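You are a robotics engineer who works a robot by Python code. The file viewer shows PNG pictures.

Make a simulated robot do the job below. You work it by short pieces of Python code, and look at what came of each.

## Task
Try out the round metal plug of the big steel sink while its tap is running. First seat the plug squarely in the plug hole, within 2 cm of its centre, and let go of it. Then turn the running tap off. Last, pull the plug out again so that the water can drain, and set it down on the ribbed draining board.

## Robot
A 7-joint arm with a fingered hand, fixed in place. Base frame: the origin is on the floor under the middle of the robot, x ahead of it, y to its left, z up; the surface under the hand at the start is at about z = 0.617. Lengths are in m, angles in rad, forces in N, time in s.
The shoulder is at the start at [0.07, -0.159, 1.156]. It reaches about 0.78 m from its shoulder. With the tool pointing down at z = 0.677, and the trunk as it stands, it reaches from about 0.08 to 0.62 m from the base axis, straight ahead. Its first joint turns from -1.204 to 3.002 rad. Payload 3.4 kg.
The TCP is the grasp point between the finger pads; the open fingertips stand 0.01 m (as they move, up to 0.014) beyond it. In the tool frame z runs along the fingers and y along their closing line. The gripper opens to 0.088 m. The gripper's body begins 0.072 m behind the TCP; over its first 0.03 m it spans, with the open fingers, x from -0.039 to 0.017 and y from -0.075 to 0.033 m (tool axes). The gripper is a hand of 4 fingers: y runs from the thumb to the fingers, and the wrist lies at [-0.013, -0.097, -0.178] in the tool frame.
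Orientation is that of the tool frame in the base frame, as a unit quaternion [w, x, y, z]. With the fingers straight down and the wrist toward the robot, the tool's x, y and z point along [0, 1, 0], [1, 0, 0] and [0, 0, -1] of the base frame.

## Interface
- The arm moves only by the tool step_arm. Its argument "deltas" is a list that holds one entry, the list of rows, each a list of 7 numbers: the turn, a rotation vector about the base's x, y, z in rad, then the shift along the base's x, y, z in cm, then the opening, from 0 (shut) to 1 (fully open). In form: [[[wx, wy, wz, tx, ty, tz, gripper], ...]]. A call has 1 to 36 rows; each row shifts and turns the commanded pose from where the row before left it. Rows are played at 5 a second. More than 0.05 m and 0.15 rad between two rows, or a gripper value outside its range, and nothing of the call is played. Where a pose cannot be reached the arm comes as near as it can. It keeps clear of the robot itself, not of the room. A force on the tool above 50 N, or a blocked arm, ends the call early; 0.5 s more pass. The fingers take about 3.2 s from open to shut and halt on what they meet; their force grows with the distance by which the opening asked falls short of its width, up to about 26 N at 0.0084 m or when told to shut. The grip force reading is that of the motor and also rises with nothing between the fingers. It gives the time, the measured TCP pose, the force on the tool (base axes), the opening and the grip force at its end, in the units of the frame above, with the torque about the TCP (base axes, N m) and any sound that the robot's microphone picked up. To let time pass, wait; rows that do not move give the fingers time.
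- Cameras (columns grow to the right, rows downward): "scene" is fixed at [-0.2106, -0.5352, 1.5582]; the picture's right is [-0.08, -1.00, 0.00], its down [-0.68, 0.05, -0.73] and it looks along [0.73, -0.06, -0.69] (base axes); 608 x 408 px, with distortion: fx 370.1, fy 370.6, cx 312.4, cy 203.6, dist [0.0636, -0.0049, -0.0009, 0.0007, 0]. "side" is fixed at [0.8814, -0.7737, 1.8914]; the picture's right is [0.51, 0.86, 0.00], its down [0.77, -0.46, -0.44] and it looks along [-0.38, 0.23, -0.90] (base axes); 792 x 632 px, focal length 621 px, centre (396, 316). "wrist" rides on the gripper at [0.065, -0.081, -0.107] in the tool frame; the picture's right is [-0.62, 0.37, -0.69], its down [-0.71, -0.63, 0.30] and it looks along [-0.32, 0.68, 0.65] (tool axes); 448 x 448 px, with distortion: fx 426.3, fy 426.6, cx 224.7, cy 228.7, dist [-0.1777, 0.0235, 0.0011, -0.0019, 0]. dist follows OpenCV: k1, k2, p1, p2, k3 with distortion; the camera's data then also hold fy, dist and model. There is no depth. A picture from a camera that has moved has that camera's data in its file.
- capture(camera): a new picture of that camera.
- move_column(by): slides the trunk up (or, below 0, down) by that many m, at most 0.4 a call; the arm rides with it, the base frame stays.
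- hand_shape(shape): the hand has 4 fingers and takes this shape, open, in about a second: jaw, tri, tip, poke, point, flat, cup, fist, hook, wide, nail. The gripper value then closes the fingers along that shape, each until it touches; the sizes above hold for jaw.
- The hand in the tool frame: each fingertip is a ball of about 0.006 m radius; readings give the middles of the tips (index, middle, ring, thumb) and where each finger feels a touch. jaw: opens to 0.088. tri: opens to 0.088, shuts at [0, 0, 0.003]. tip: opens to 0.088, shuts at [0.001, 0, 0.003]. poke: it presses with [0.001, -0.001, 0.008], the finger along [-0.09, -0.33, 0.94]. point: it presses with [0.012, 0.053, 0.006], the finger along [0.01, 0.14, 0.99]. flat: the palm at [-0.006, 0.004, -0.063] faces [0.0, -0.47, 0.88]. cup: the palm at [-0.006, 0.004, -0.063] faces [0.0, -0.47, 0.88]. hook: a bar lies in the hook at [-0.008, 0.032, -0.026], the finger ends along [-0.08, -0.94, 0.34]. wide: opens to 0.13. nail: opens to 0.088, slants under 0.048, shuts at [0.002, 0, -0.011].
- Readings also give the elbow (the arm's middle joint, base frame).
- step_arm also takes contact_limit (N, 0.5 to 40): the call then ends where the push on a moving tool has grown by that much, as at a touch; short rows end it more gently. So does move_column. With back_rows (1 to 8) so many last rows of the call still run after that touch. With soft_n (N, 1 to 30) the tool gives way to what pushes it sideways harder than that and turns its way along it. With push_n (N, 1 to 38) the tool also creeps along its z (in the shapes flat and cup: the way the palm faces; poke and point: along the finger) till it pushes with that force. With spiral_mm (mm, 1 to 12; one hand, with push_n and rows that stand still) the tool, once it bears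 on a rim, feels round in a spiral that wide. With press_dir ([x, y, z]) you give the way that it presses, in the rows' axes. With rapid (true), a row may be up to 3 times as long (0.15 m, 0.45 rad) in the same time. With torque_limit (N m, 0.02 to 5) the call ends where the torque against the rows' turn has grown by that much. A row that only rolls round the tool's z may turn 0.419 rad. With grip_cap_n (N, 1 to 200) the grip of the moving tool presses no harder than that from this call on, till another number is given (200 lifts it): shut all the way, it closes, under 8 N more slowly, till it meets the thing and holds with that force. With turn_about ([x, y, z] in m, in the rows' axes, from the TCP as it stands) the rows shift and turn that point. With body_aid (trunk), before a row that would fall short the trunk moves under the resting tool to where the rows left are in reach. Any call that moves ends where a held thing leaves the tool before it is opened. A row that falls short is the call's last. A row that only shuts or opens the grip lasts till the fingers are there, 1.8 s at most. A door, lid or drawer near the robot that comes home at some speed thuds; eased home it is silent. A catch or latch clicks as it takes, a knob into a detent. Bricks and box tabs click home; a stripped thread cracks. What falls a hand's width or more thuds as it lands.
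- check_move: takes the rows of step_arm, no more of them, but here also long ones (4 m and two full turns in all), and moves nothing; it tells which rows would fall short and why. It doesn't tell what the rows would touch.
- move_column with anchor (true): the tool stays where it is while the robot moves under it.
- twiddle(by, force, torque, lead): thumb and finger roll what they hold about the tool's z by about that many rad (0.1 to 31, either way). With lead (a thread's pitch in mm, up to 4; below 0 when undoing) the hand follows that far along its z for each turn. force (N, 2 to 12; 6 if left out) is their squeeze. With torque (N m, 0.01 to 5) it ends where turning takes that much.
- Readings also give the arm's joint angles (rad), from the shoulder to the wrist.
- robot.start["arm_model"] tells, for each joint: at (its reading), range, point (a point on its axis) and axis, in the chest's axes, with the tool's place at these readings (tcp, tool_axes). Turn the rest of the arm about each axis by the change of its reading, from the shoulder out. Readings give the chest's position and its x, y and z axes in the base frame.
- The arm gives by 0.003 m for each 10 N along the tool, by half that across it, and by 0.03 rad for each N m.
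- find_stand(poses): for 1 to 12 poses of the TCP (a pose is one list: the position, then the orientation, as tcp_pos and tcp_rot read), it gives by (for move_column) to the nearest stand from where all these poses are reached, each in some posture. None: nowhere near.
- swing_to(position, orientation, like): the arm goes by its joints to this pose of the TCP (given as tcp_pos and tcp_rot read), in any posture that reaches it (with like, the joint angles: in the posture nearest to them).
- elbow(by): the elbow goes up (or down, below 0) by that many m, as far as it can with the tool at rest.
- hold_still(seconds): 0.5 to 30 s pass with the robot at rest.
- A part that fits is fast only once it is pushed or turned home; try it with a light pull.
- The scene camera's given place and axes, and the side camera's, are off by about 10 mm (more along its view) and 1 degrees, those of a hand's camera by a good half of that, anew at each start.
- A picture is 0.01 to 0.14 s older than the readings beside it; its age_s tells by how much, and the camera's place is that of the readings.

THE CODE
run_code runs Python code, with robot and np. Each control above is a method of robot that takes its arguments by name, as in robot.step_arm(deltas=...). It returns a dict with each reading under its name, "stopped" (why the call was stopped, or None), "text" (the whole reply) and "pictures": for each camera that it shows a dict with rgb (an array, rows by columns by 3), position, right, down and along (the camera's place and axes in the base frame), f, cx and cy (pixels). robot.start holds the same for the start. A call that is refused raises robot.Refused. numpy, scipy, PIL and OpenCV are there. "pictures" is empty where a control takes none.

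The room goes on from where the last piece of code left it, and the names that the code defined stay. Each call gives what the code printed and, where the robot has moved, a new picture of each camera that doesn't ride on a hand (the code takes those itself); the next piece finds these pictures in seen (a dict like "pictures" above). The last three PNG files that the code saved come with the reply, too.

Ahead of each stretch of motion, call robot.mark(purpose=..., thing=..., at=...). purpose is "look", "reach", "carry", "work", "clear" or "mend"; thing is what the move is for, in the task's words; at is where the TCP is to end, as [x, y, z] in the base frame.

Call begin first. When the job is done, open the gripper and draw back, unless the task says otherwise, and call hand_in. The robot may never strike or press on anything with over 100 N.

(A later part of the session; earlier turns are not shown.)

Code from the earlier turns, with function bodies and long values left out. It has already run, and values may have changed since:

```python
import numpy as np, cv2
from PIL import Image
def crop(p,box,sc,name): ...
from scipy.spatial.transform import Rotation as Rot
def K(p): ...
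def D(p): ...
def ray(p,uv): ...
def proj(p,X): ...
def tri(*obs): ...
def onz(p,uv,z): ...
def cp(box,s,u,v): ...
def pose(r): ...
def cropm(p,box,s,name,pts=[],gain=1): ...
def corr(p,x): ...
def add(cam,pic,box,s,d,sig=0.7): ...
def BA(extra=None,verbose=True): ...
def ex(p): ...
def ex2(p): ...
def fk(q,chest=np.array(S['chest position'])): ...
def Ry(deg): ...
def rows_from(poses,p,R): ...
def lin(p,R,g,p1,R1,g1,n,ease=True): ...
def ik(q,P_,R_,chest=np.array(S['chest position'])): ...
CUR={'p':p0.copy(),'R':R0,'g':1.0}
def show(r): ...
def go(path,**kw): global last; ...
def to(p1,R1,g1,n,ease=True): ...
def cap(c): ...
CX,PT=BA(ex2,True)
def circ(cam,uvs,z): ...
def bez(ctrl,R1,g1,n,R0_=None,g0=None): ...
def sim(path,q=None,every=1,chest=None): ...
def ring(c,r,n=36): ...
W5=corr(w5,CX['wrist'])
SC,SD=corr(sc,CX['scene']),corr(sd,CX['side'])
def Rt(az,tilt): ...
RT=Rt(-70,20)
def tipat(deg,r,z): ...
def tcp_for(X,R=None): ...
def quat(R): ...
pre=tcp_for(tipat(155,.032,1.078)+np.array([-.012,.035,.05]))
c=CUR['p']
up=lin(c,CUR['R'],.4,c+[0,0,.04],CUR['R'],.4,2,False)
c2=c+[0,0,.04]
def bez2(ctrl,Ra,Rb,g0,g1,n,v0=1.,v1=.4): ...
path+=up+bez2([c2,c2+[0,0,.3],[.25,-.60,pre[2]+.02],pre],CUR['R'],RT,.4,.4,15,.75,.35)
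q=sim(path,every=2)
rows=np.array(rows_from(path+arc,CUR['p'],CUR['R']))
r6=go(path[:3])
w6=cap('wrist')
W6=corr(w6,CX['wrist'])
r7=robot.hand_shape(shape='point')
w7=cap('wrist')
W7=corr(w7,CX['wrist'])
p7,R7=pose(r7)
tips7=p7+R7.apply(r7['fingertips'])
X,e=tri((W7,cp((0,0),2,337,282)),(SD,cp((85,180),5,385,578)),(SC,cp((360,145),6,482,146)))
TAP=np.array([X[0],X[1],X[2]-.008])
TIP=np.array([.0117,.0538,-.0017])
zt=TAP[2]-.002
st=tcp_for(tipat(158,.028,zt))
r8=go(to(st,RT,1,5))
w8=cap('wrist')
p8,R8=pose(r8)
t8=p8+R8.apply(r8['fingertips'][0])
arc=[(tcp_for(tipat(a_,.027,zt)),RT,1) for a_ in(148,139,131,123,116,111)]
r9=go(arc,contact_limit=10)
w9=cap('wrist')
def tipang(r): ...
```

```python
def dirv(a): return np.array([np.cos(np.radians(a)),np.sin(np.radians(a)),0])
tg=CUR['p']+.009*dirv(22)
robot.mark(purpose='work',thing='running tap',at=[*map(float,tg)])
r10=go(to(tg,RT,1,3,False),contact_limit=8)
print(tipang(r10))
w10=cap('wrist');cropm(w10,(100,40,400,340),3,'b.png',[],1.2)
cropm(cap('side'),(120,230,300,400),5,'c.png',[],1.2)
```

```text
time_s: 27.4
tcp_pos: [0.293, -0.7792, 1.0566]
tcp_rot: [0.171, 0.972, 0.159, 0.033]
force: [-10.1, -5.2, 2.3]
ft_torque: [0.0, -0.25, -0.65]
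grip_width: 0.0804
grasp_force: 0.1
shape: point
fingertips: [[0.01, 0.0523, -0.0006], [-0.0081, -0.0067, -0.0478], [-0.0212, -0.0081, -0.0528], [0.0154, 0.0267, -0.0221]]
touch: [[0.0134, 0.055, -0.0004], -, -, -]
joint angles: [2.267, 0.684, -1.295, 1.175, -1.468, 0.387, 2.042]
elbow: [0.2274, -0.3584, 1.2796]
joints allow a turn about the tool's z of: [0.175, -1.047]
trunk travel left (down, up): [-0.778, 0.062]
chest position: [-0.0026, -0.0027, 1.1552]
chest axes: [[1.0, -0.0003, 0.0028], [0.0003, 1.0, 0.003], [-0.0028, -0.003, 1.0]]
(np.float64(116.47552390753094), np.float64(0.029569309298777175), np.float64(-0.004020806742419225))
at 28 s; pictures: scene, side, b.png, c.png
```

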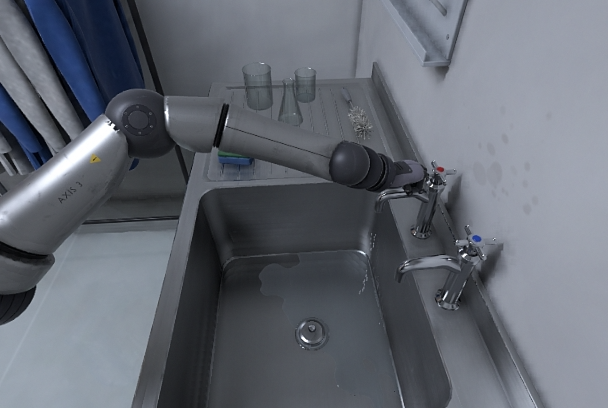

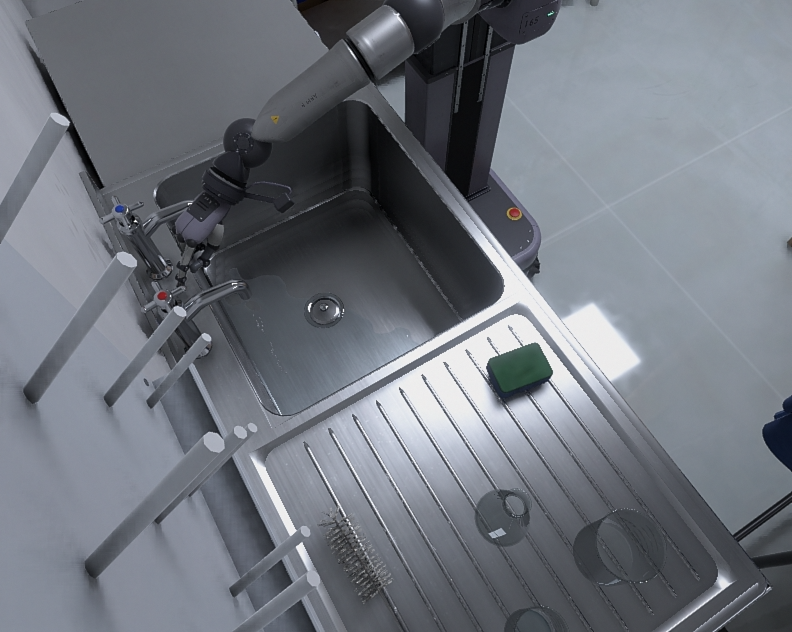

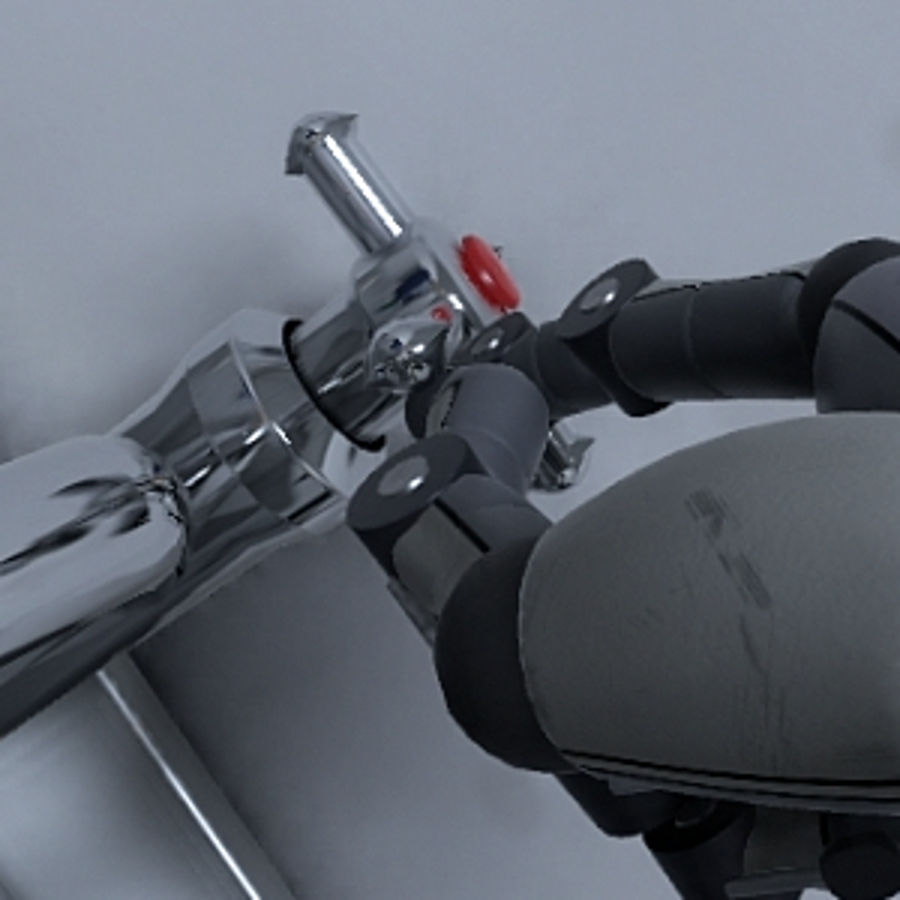

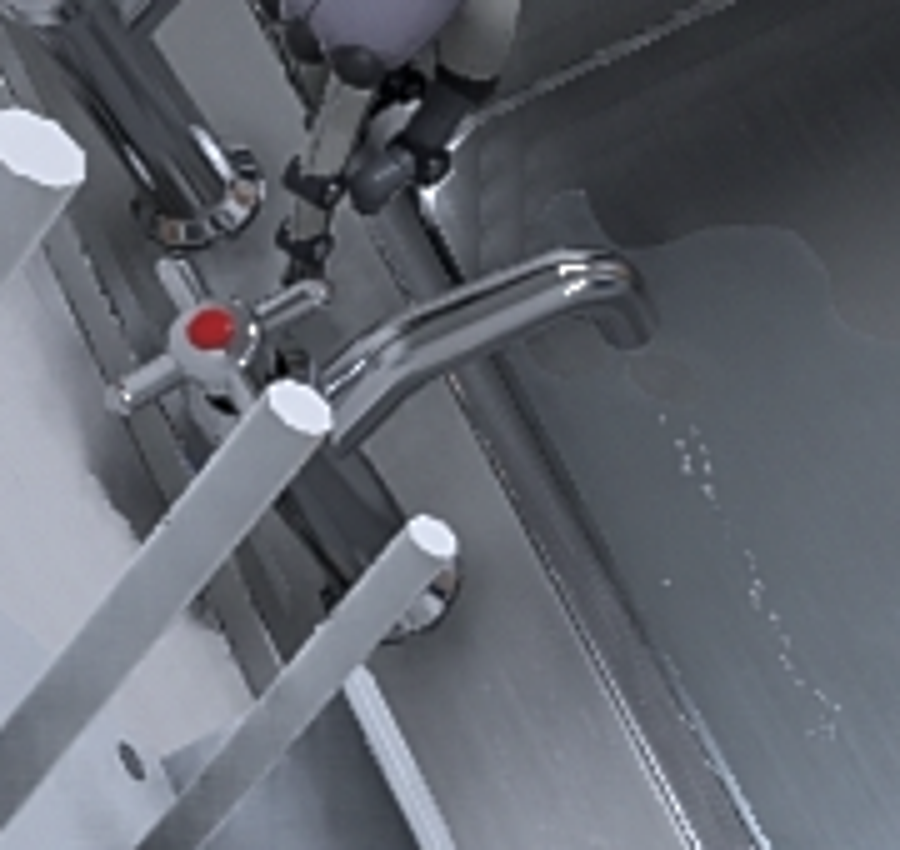

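```python
def topview(p,cam,c,z,half=.05,n=500):
    g=np.linspace(-half,half,n);XX,YY=np.meshgrid(g,-g)
    uv=proj(cam,np.c_[XX.ravel()+c[0],YY.ravel()+c[1],np.full(n*n,z)]).reshape(n,n,2).astype(np.float32)
    im=cv2.remap(p['rgb'],uv[...,0],uv[...,1],cv2.INTER_CUBIC).copy()
    im[n//2,::4]=(0,255,0);im[::4,n//2]=(0,255,0);return im
def tv(name):
    a,b_=cap('side'),cap('scene')
    Image.fromarray(np.vstack([np.hstack([topview(a,SD,PT['red'],1.08),topview(a,SD,PT['blue'],1.08)]),np.hstack([topview(b_,SC,PT['red'],1.08),topview(b_,SC,PT['blue'],1.08)])])).save(name)
tv('a.png')
for box,u1,u2 in[((120,230),(322,291),(117,402)),((85,180),(283,120),(84,206))]:
    v=onz(SD,cp(box,5,*u1),1.08)-onz(SD,cp(box,5,*u2),1.08);print(np.degrees(np.arctan2(v[1],v[0])))
cropm(cap('scene'),(340,150,470,310),6,'b.png',[],1.3)
```

```text
93.11704471926231
89.15001369469591
at 28 s; pictures: a.png, b.png
```

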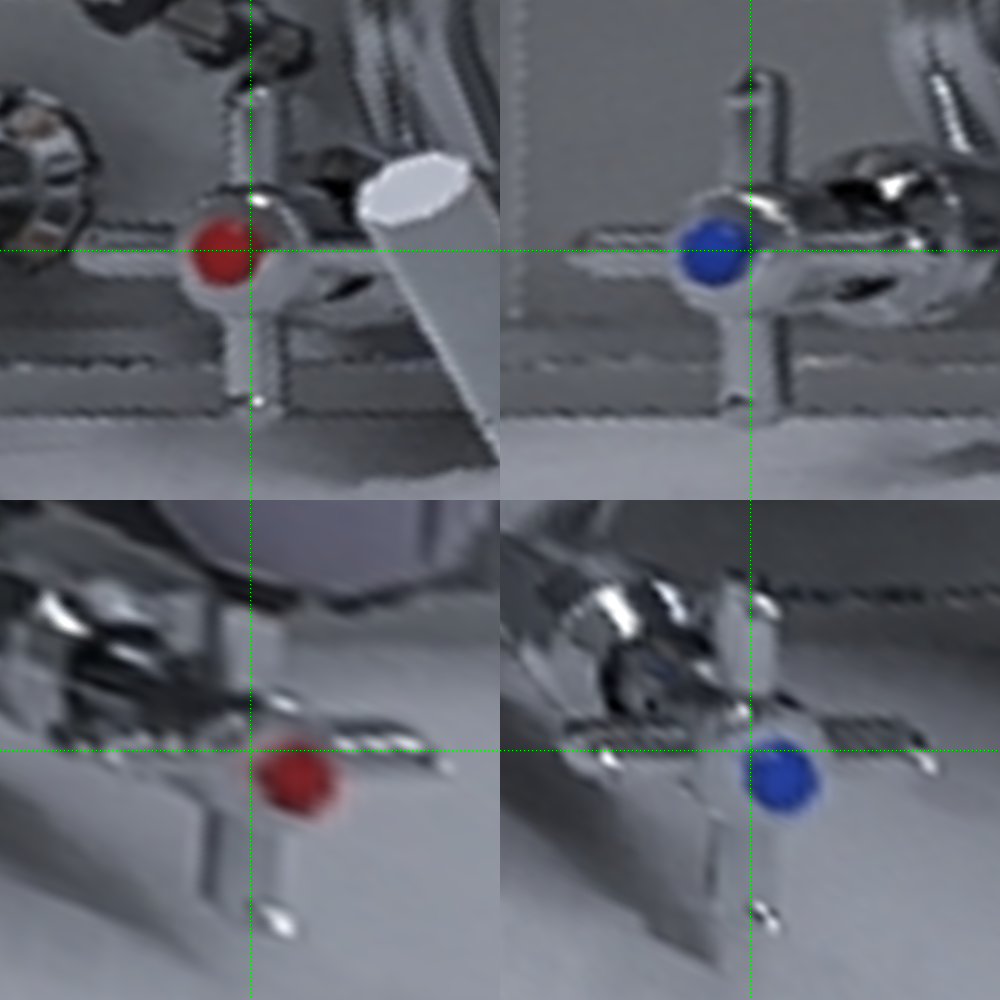

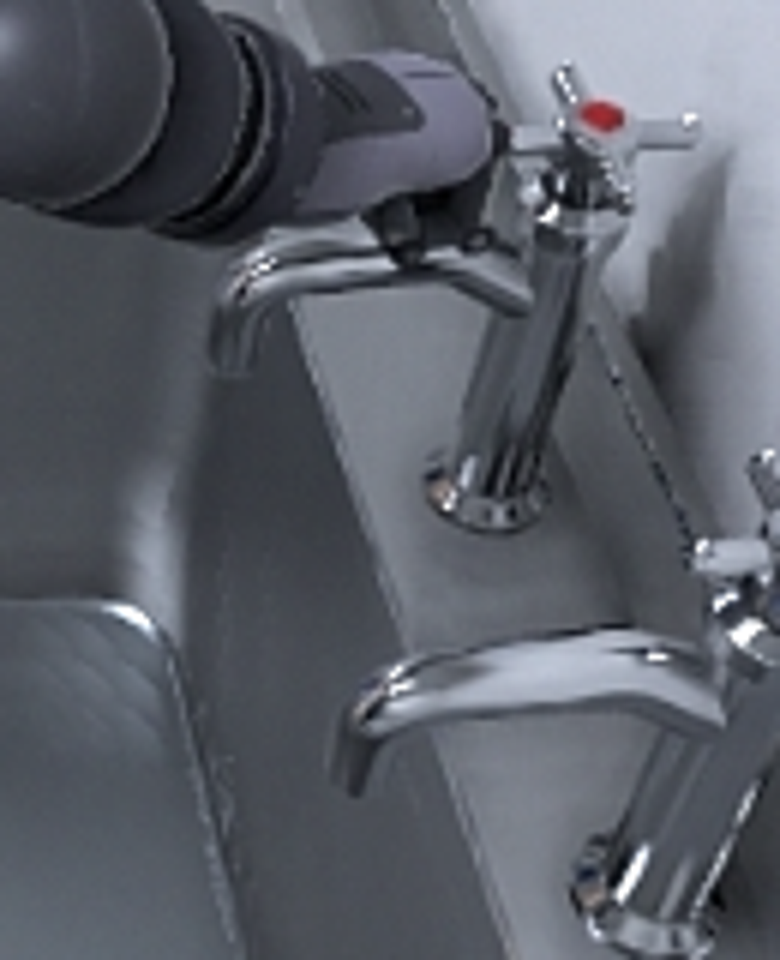

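```python
tg=CUR['p']+.0035*dirv(-20)
robot.mark(purpose='work',thing='running tap',at=[*map(float,tg)])
r11=go(to(tg,RT,1,2,False),contact_limit=5)
print(tipang(r11))
tv('a.png')
cropm(cap('side'),(120,230,360,420),4,'c.png',[],1.2)
```

```text
time_s: 28.9
tcp_pos: [0.3087, -0.7752, 1.0579]
tcp_rot: [0.168, 0.968, 0.182, 0.03]
force: [4.6, 5.6, -1.4]
ft_torque: [-0.06, 0.15, 0.36]
grip_width: 0.0002
grasp_force: 0.0
shape: point
fingertips: [[0.0151, 0.0502, 0.0019], [-0.0081, -0.0067, -0.0478], [-0.0212, -0.0081, -0.0528], [0.0154, 0.0267, -0.0221]]
touch: [[0.0111, 0.0509, -0.0011], -, -, -]
joint angles: [2.265, 0.684, -1.285, 1.159, -1.475, 0.412, 2.019]
elbow: [0.2265, -0.3545, 1.2785]
joints allow a turn about the tool's z of: [0.175, -1.047]
trunk travel left (down, up): [-0.778, 0.062]
chest position: [0.002, -0.0006, 1.155]
chest axes: [[1.0, 0.0003, -0.0016], [-0.0003, 1.0, 0.0008], [0.0016, -0.0008, 1.0]]
stopped in row 2: the force on the tool changed by as much as was asked; the commanded pose now lies on the row's line, as far along as the tool got
(np.float64(75.32368626321184), np.float64(0.035678825248546875), np.float64(-0.00625739770230771))
at 29 s; pictures: scene, side, a.png, c.png
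```

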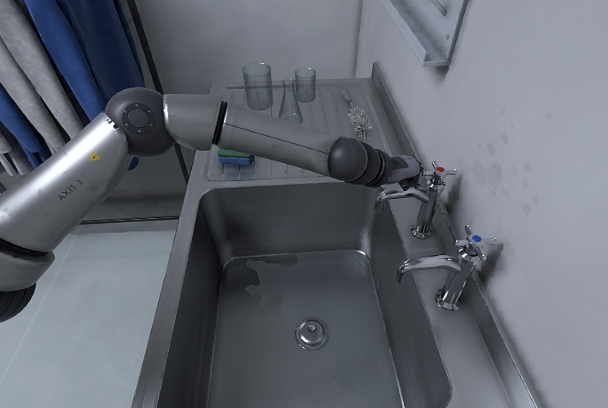

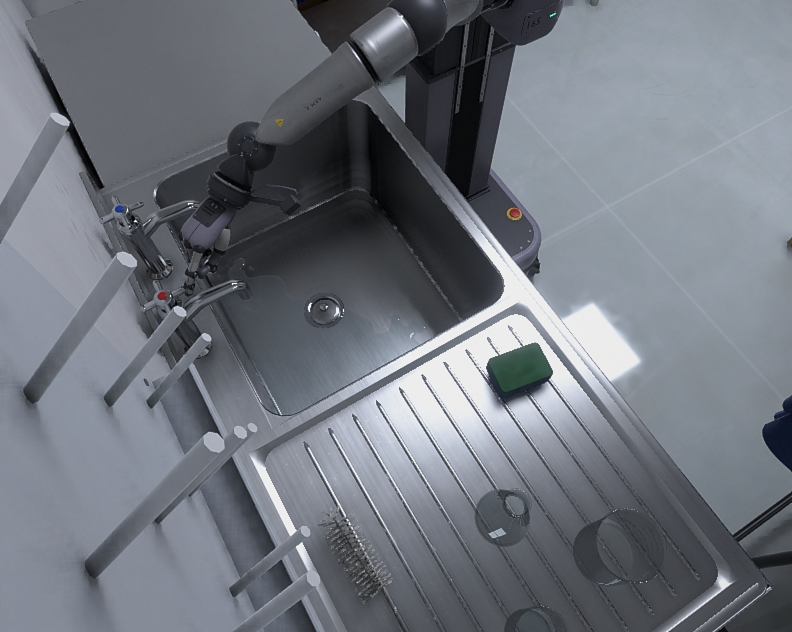

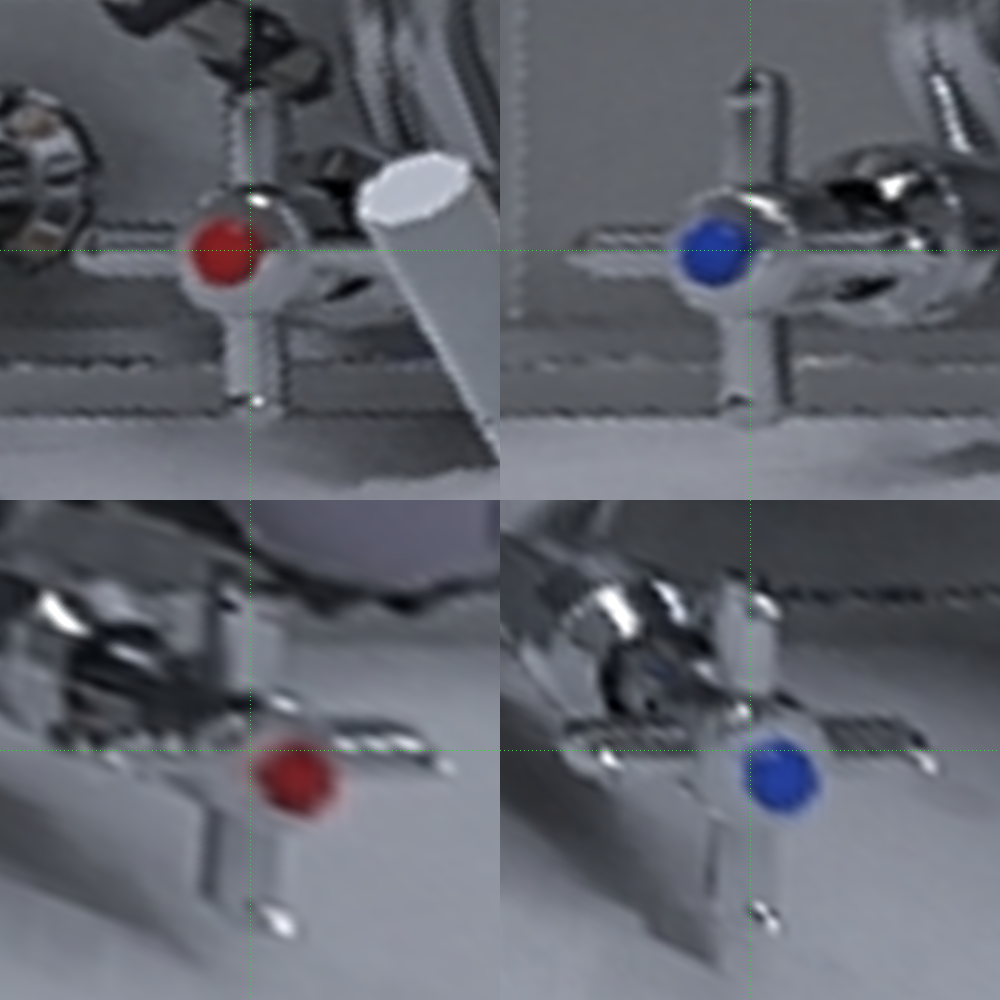

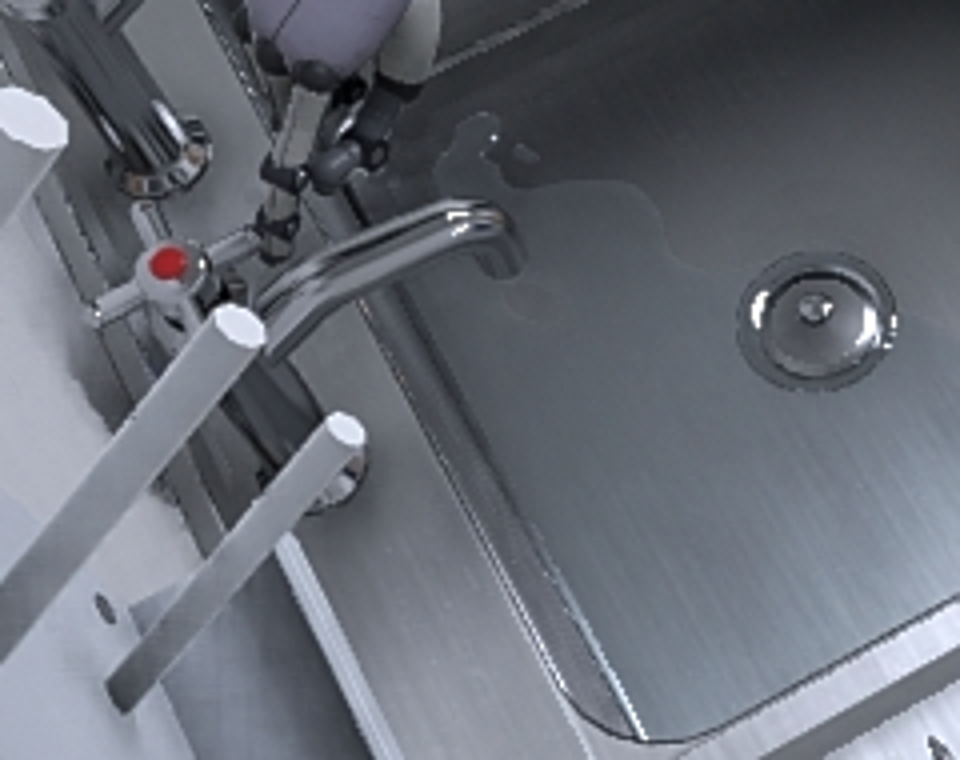

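```python
CUR['p'],CUR['R']=tg.copy(),RT
c=CUR['p'];e=np.array([.305,-.70,1.095])
path=[(c+[.006,.008,0],RT,1),(c+[.010,.020,.003],RT,1),(c+[.010,.04,.015],RT,1),(c+[.006,.062,.03],RT,1),(e,RT,1)]
robot.mark(purpose='clear',thing='running tap',at=[*map(float,e)])
r12=go(path)
tv('a.png')
w12=cap('wrist');W12=corr(w12,CX['wrist'])
cropm(w12,(0,0,448,448),2,'b.png',proj(W12,[tipat(a_,.034,TAP[2]) for a_ in(0,90,180,270)]),1.2)
b6=(0,170)
ap=cp(b6,3,452,374)
for z in(.641,.643):print(onz(W6,ap,z))
print(tri((W6,ap),(W5,cp((0,140),3,666,402))))
```

```text
time_s: 30.5
tcp_pos: [0.3031, -0.7004, 1.0948]
tcp_rot: [0.17, 0.97, 0.173, 0.03]
force: [-0.1, 0.1, 0.6]
ft_torque: [-0.03, 0.0, 0.01]
grip_width: 0.0806
grasp_force: 0.1
shape: point
fingertips: [[0.0123, 0.0531, -0.0001], [-0.0081, -0.0067, -0.0478], [-0.0212, -0.0081, -0.0528], [0.0154, 0.0267, -0.0221]]
joint angles: [2.402, 0.372, -1.337, 1.587, -1.292, 0.403, 1.791]
elbow: [0.243, -0.2861, 1.3349]
joints allow a turn about the tool's z of: [0.175, -1.745]
trunk travel left (down, up): [-0.778, 0.062]
chest position: [0.0011, -0.0024, 1.1552]
chest axes: [[1.0, 0.0, -0.0002], [0.0, 1.0, 0.0019], [0.0002, -0.0019, 1.0]]
[ 0.2475 -0.5924  0.641 ]
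[ 0.2467 -0.5911  0.643 ]
(array([ 0.2425, -0.5854,  0.6525]), [0.0006, 0.0006])
at 30 s; pictures: scene, side, a.png, b.png
```

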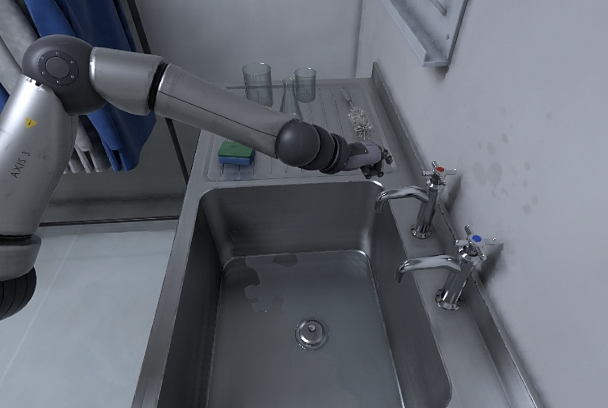

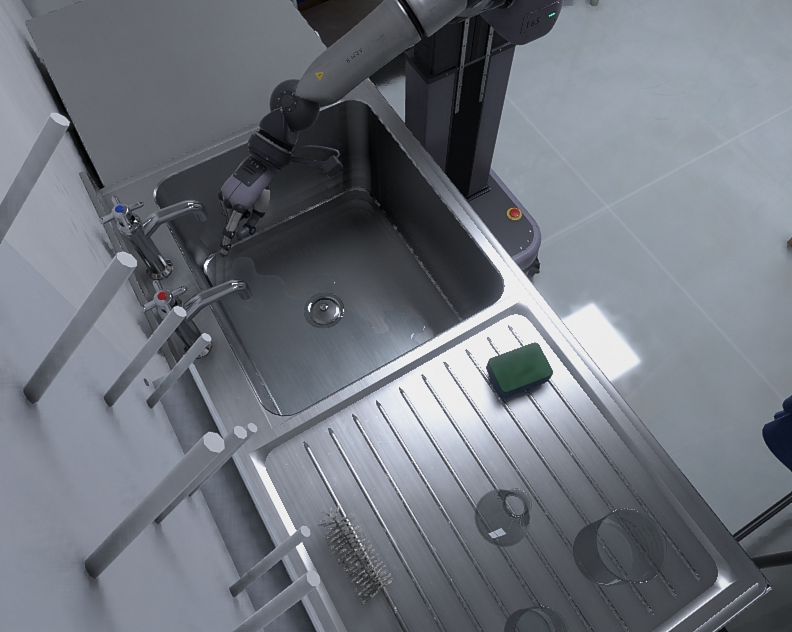

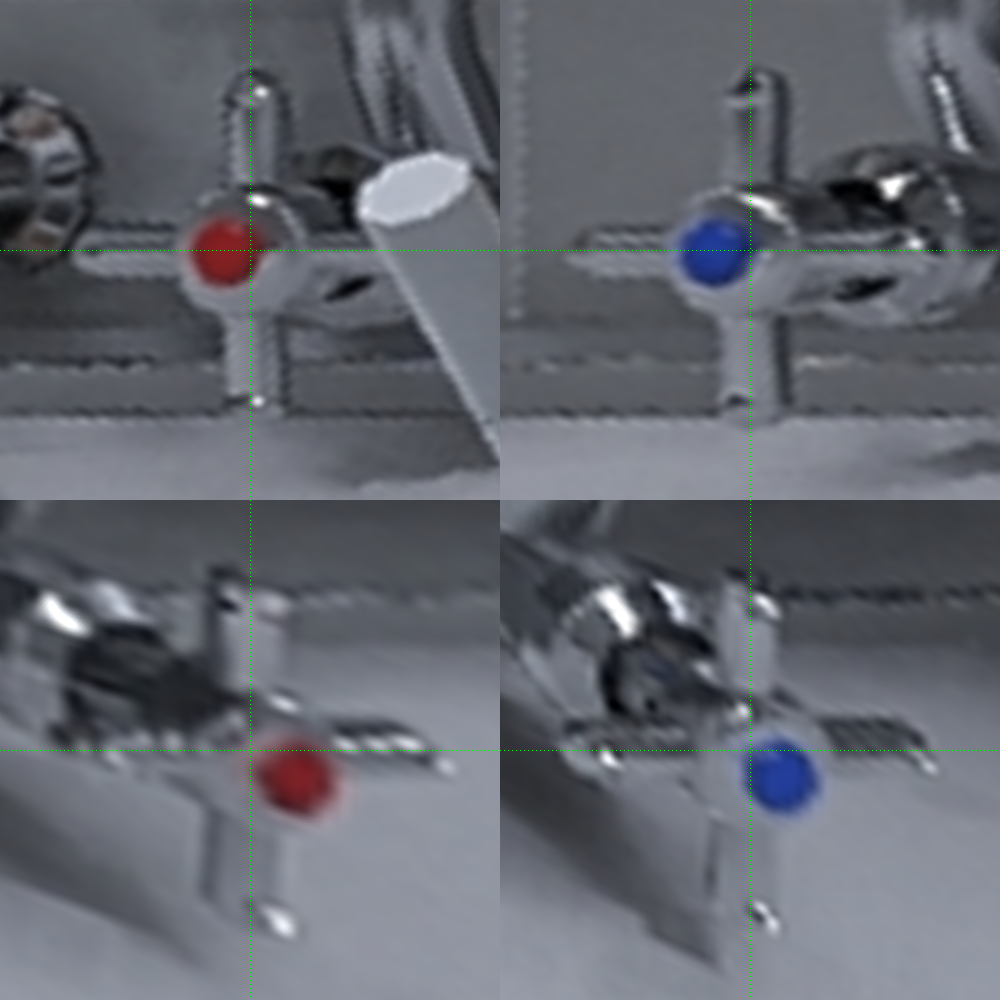

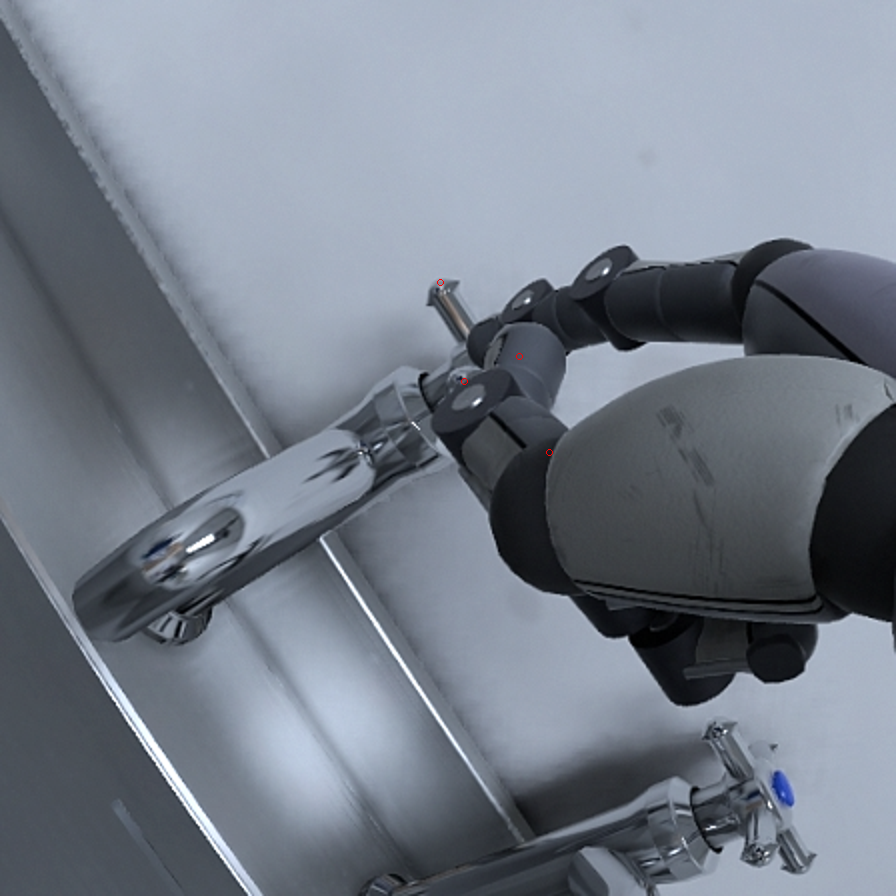

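```python
G=np.array([.2455,-.5915,.640])
robot.mark(purpose='reach',thing='round metal plug',at=[*map(float,G)])
last=robot.hand_shape(shape='tri');CUR['g']=1.
CUR['p']=np.array(last['tcp_pos'])+[.0005,0,0]
c=CUR['p']
path=bez2([c,[.26,-.60,1.10],G+[0,0,.3],G+[0,0,.025]],RT,Ry(-25),1,.42,16,.5,.4)
chk=robot.check_move(deltas=[rows_from(path,CUR['p'],CUR['R'])])['text'];print(chk)
assert chk.startswith('every row')
r13=go(path)
w13=cap('wrist');W13=corr(w13,CX['wrist'])
cropm(w13,(0,170,300,448),3,'a.png',proj(W13,[[.2455,-.5915,.642]]),1.5)
```

```text
every row is in reach
fingertips at the last pose, as now bent (base frame): [[0.293, -0.606, 0.664], [0.284, -0.617, 0.662], [0.23, -0.607, 0.713], [0.205, -0.571, 0.663]]
time_s: 35.2
tcp_pos: [0.2457, -0.5912, 0.6657]
tcp_rot: [-0.001, 0.842, 0.539, -0.001]
force: [0.4, 0.3, 0.2]
ft_torque: [-0.05, 0.02, 0.0]
grip_width: 0.0378
grasp_force: 0.0
shape: tri
fingertips: [[0.0067, 0.0246, 0.0026], [-0.008, 0.025, 0.0022], [-0.021, -0.0056, -0.0461], [0.0, -0.0253, 0.0023]]
joint angles: [1.25, 0.988, -0.267, 1.124, -1.026, 0.845, 0.815]
elbow: [0.2005, -0.3932, 1.0835]
joints allow a turn about the tool's z of: [2.443, -0.698]
trunk travel left (down, up): [-0.778, 0.062]
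chest position: [0.0007, -0.0026, 1.1551]
chest axes: [[1.0, 0.0, 0.0], [0.0, 1.0, 0.0021], [0.0, -0.0021, 1.0]]
at 35 s; pictures: scene, side, a.png
```

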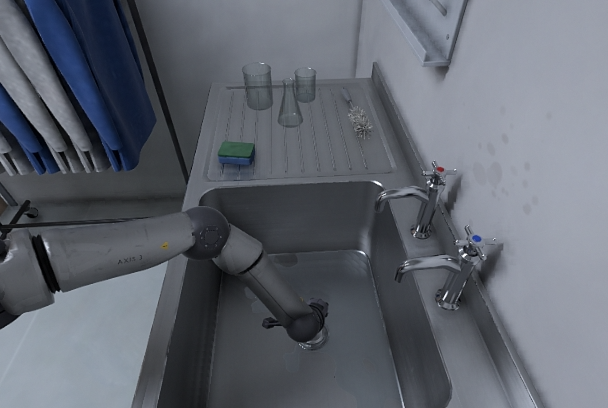

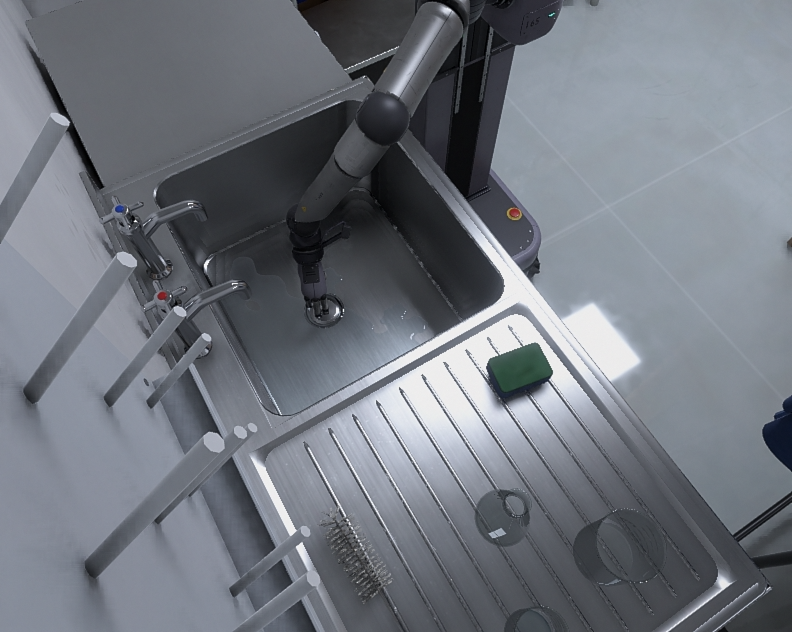

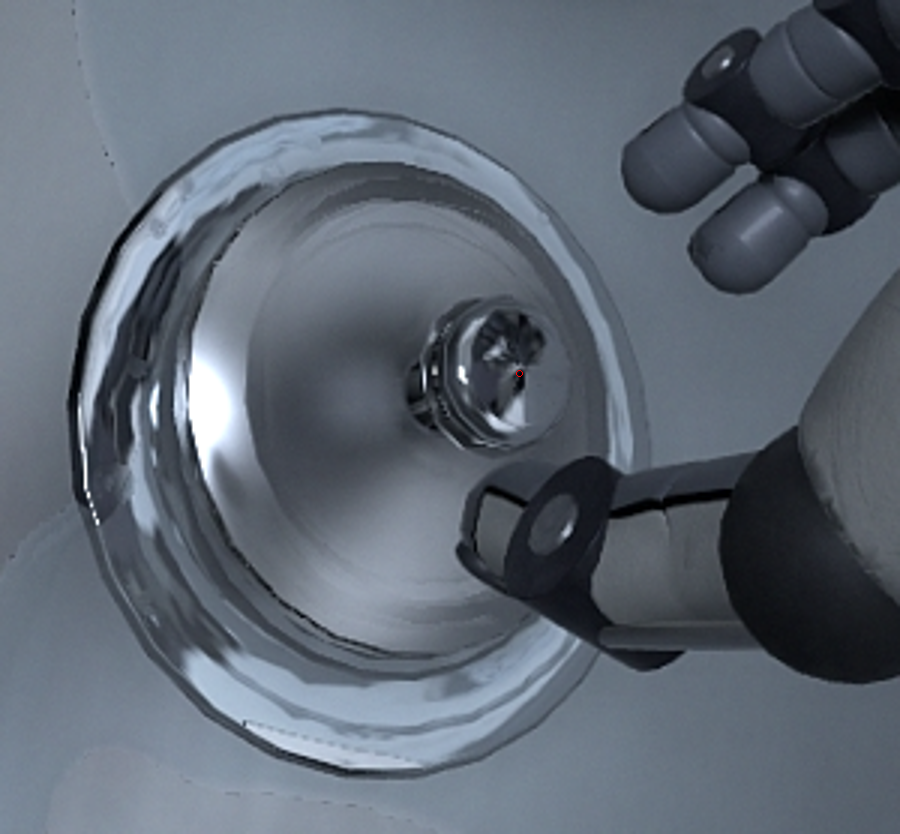

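```python
print(onz(W13,cp((0,170),3,518,364),.642))
for tilt in(0,6):
  for x in(.625,.64,.655):
    T=np.array([x,-.523,.924]);R_=Rt(-40,tilt)
    wr=T+R_.apply([-.013,-.097,-.178])
    pth=bez2([CUR['p'],CUR['p']+[0,0,.4],[.42,-.53,1.05],T+[0,0,.04]],CUR['R'],R_,0,0,18)+[(T,R_,0)]
    print(tilt,x,round(np.linalg.norm(wr-[.07,-.1595,1.156]),3),robot.check_move(deltas=[rows_from(pth,CUR['p'],CUR['R'])])['text'].split('\nfingertips')[0])
cropm(cap('side'),(360,300,580,500),4,'a.png',proj(SD,ring([.64,-.523,.903],.033)),1)
```

```text
[ 0.2466 -0.591   0.642 ]
0 0.625 0.568 every row is in reach
0 0.64 0.581 would fall short: row 18 (row 18: joint 7 at its end (1 is at the shoulder); short by 0.009 m and 0.0 rad; no clear posture reaches the last pose from here; it does with the tool turned by [0.052, -0.524, 0.0] rad about the base axes; with body_aid the robot looks for a place from which the rows are in reach)
0 0.655 0.593 would fall short: row 17, 18 (row 17: joint 7 at its end (1 is at the shoulder); short by 0.007 m and 0.0 rad; no clear posture reaches the last pose from here; it does with the tool turned by [-0.332, -0.401, 0.0] rad about the base axes; with body_aid the robot looks for a place from which the rows are in reach)
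6 0.625 0.551 every row is in reach
6 0.64 0.564 every row is in reach
6 0.655 0.577 would fall short: row 18 (row 18: joint 7 at its end (1 is at the shoulder); short by 0.004 m and 0.0 rad; another posture of the arm reaches the last pose; with body_aid the robot looks for a place from which the rows are in reach)
at 35 s; pictures: scene, side, a.png
```

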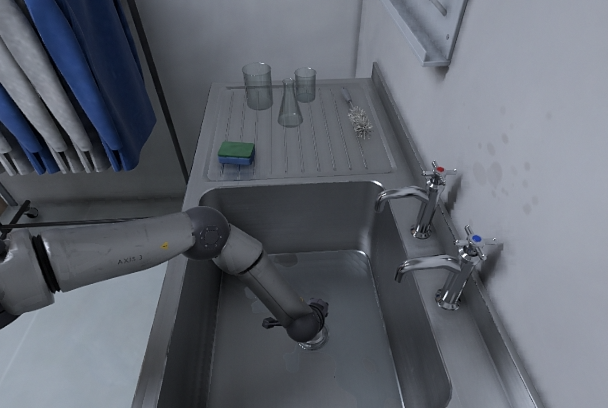

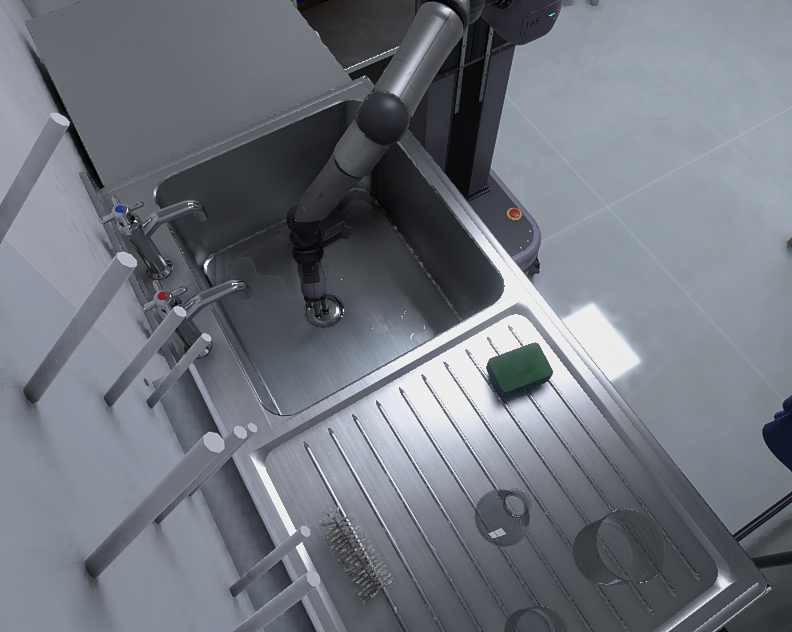

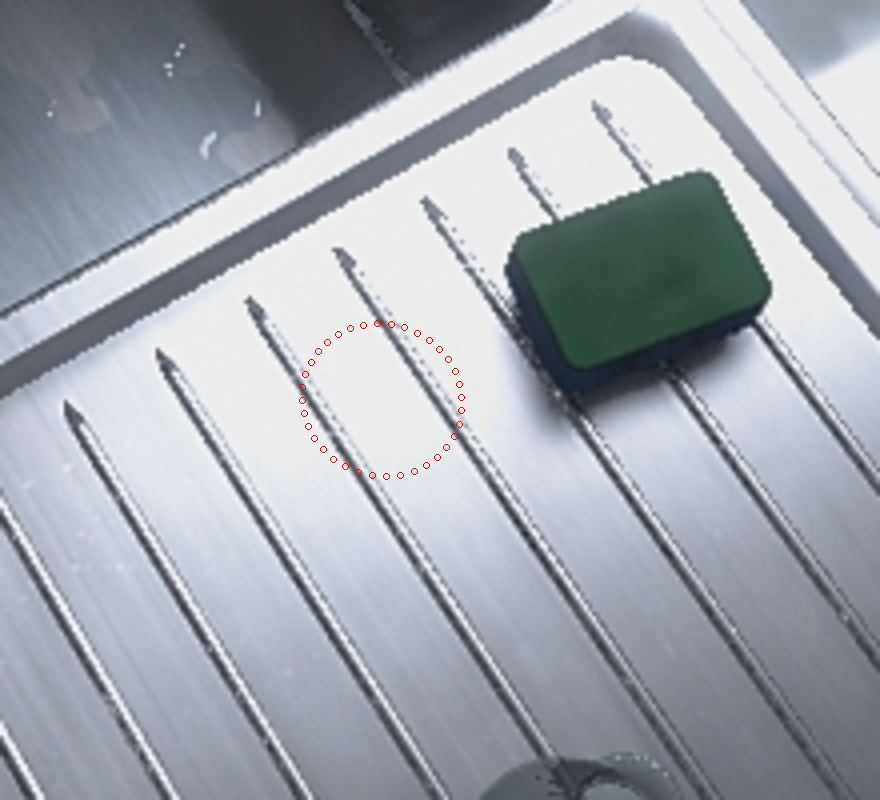

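```python
G=np.array([.2455,-.5912,.639]);RG=Rt(-25,6)
robot.mark(purpose='reach',thing='round metal plug',at=[*map(float,G)])
r14=go(to(G,RG,.32,4)+[(G,RG,0)]*2,grip_cap_n=12)
w14=cap('wrist')
cropm(w14,(0,140,330,448),3,'a.png',[],1.5)
T=np.array([.635,-.523,.924]);RP=Rt(-40,6)
c2=G+[0,0,.025]
carry=bez2([c2,c2+[0,0,.36],[.45,-.54,1.04],T+[-.02,0,.11],T+[0,0,.03]],RG,RP,0,0,19,.6,.35)
sim(carry,every=2)
print(robot.check_move(deltas=[rows_from([(c2,RG,0)]+carry+[(T+[0,0,-.008],RP,0)],CUR['p'],CUR['R'])])['text'])
```

```text
time_s: 38.4
tcp_pos: [0.2451, -0.5909, 0.6391]
tcp_rot: [0.044, 0.841, 0.538, 0.026]
force: [-0.6, -0.8, -0.8]
mean force: [-0.03, 0.01, -0.01]
ft_torque: [0.01, -0.03, 0.0]
grip_width: 0.0135
grasp_force: 9.9
shape: tri
fingertips: [[0.007, 0.0136, 0.0043], [-0.0079, 0.0094, 0.0014], [-0.0205, -0.0056, -0.0521], [0.0003, -0.0135, 0.0018]]
touch: [[0.0055, 0.0084, 0.0032], [-0.0042, 0.0063, 0.002], -, [0.0004, -0.0098, 0.0027]]
joint angles: [1.005, 0.977, -0.077, 1.002, -0.888, 0.916, 0.74]
elbow: [0.1839, -0.3916, 1.0491]
joints allow a turn about the tool's z of: [1.396, -0.524]
trunk travel left (down, up): [-0.778, 0.062]
chest position: [0.0007, -0.0026, 1.1551]
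chest axes: [[1.0, 0.0, 0.0001], [0.0, 1.0, 0.0021], [-0.0001, -0.0021, 1.0]]
[ 0.246 -0.591  0.689] [ 1.34  0.99 -0.35  1.24 -0.91  0.97  0.71] 0.0 el [ 0.205 -0.4    1.097] wr [ 0.137 -0.553  0.855] cam [ 0.191 -0.493  0.787]
[ 0.25  -0.59   0.749] [ 1.65  0.9  -0.68  1.47 -0.9   1.04  0.75] 0.0 el [ 0.231 -0.39   1.146] wr [ 0.142 -0.549  0.916] cam [ 0.198 -0.49   0.847]
[ 0.265 -0.587  0.822] [ 1.87  0.73 -0.96  1.67 -0.93  1.09  0.87] 0.0 el [ 0.26  -0.363  1.198] wr [ 0.158 -0.542  0.989] cam [ 0.216 -0.485  0.92 ]
[ 0.297 -0.579  0.898] [ 2.04  0.52 -1.13  1.79 -1.01  1.07  1.05] 0.0 el [ 0.282 -0.321  1.248] wr [ 0.192 -0.532  1.064] cam [ 0.251 -0.477  0.996]
[ 0.35  -0.568  0.96 ] [ 2.12  0.32 -1.19  1.81 -1.12  0.97  1.29] 0.0 el [ 0.295 -0.273  1.282] wr [ 0.246 -0.517  1.126] cam [ 0.307 -0.464  1.058]
[ 0.42  -0.554  1.   ] [ 2.13  0.17 -1.18  1.7  -1.24  0.85  1.6 ] 0.0 el [ 0.306 -0.234  1.29 ] wr [ 0.318 -0.5    1.166] cam [ 0.381 -0.449  1.098]
[ 0.499 -0.54   1.015] [ 2.04  0.1  -1.16  1.48 -1.38  0.76  1.96] 0.0 el [ 0.321 -0.214  1.271] wr [ 0.399 -0.482  1.182] cam [ 0.464 -0.434  1.113]
[ 0.571 -0.53   1.007] [ 1.89  0.11 -1.18  1.18 -1.52  0.71  2.35] 0.0 el [ 0.335 -0.216  1.232] wr [ 0.473 -0.469  1.174] cam [ 0.539 -0.422  1.105]
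[ 0.618 -0.524  0.983] [ 1.73  0.17 -1.23  0.88 -1.61  0.7   2.66] 0.0 el [ 0.34  -0.234  1.19 ] wr [ 0.521 -0.461  1.149] cam [ 0.588 -0.416  1.081]
[ 0.635 -0.523  0.954] [ 1.63  0.23 -1.25  0.7  -1.65  0.67  2.82] 0.0 el [ 0.337 -0.249  1.162] wr [ 0.539 -0.459  1.121] cam [ 0.607 -0.414  1.052]
every row is in reach
fingertips at the last pose, as now bent (base frame): [[0.649, -0.526, 0.914], [0.637, -0.535, 0.916], [0.612, -0.531, 0.968], [0.624, -0.514, 0.913]]
at 38 s; pictures: scene, side, a.png
```

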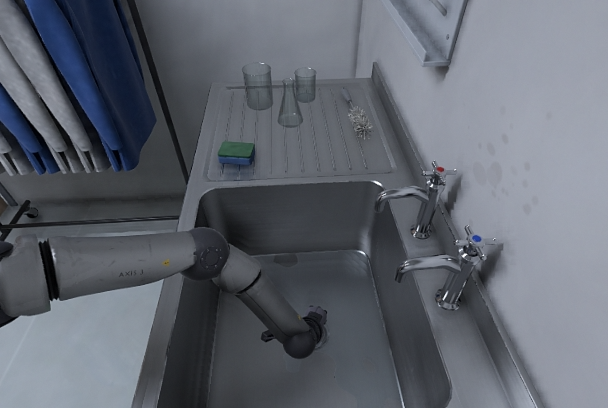

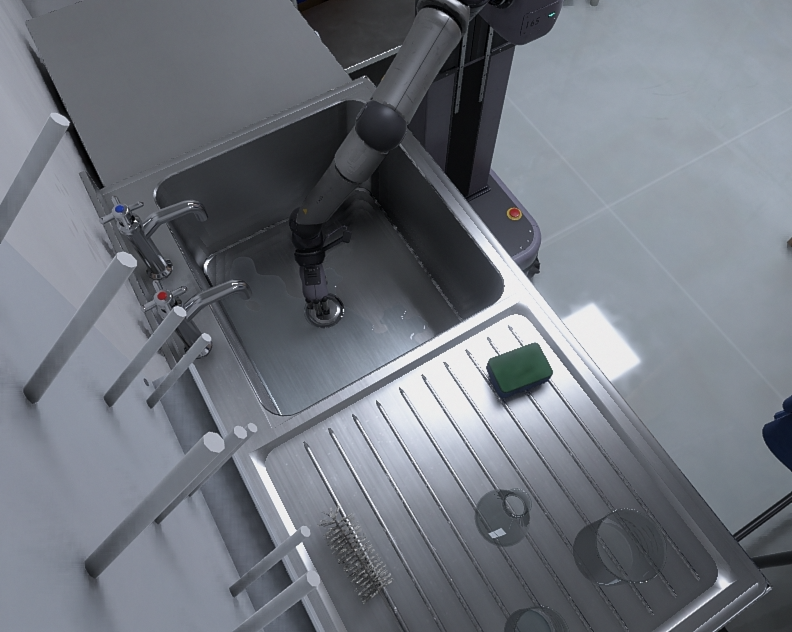

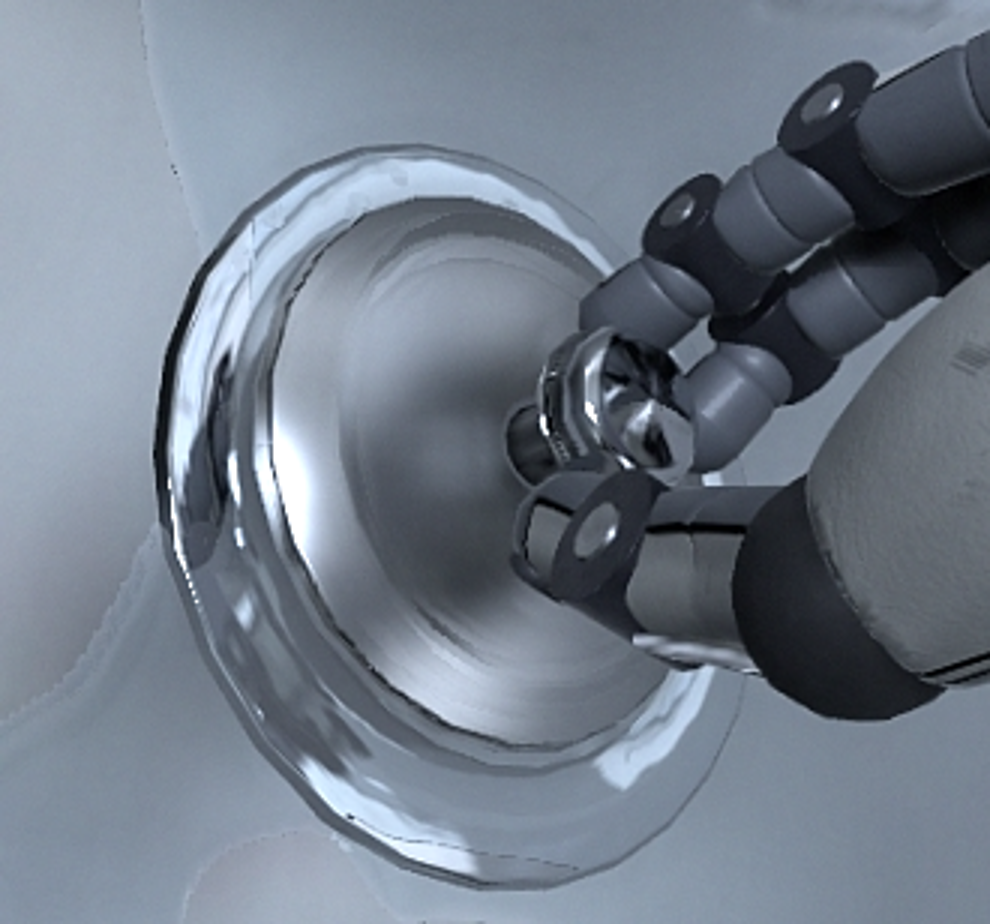

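```python
robot.mark(purpose='work',thing='round metal plug',at=[*map(float,c2)])
r15=go([(G+[0,0,.004],RG,0),(G+[0,0,.012],RG,0),(c2,RG,0)])
w15=cap('wrist');cropm(w15,(0,140,330,448),3,'a.png',[],1.5)
dt=np.abs(np.array(r15['fingertips'])-np.array(r14['fingertips']))[[0,1,3]].max();print(dt)
if not r15['stopped'] and dt<.002 and r15['grip_width']>.012:
    robot.mark(purpose='carry',thing='round metal plug',at=[*map(float,T)])
    r16=go(carry)
    w16=cap('wrist');W16=corr(w16,CX['wrist'])
    cropm(w16,(0,0,448,448),2,'b.png',proj(W16,ring([T[0],T[1],.902],.033)),1.3)
```

```text
time_s: 39.6
tcp_pos: [0.2444, -0.5904, 0.6633]
tcp_rot: [0.044, 0.841, 0.538, 0.026]
force: [-0.3, 0.2, -0.6]
ft_torque: [-0.01, -0.01, 0.02]
grip_width: 0.013
grasp_force: 12.1
shape: tri
fingertips: [[0.007, 0.0136, 0.0043], [-0.0079, 0.0094, 0.0014], [-0.021, -0.0038, -0.0546], [0.0001, -0.0133, 0.002]]
touch: [[0.0057, 0.0102, 0.0035], [-0.0046, 0.0064, 0.0011], -, [0.0008, -0.0108, 0.0025]]
joint angles: [1.197, 1.018, -0.19, 1.138, -0.929, 0.929, 0.689]
elbow: [0.1907, -0.4026, 1.0776]
joints allow a turn about the tool's z of: [2.618, -0.698]
trunk travel left (down, up): [-0.778, 0.062]
chest position: [0.0008, -0.0027, 1.1551]
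chest axes: [[1.0, 0.0, 0.0], [0.0, 1.0, 0.0022], [0.0, -0.0022, 1.0]]
0.00020000000000000052
time_s: 44.7
tcp_pos: [0.635, -0.5229, 0.9546]
tcp_rot: [0.048, 0.905, 0.422, 0.02]
force: [-0.7, 0.5, -0.3]
ft_torque: [0.01, -0.03, 0.0]
grip_width: 0.0128
grasp_force: 11.8
shape: tri
fingertips: [[0.007, 0.0136, 0.0043], [-0.0071, 0.0094, 0.0032], [-0.021, -0.0038, -0.0546], [0.0001, -0.0133, 0.002]]
touch: [[0.0056, 0.0105, 0.0032], [-0.0033, 0.0066, 0.0039], -, [0.0008, -0.01, 0.0021]]
joint angles: [1.667, 0.229, -1.175, 0.721, -1.735, 0.641, 2.819]
elbow: [0.3324, -0.2499, 1.1698]
joints allow a turn about the tool's z of: [0.0, -0.524]
trunk travel left (down, up): [-0.778, 0.062]
chest position: [0.002, -0.0015, 1.1558]
chest axes: [[1.0, 0.0, -0.001], [0.0, 1.0, 0.0016], [0.001, -0.0016, 1.0]]
at 45 s; pictures: scene, side, a.png, b.png
```

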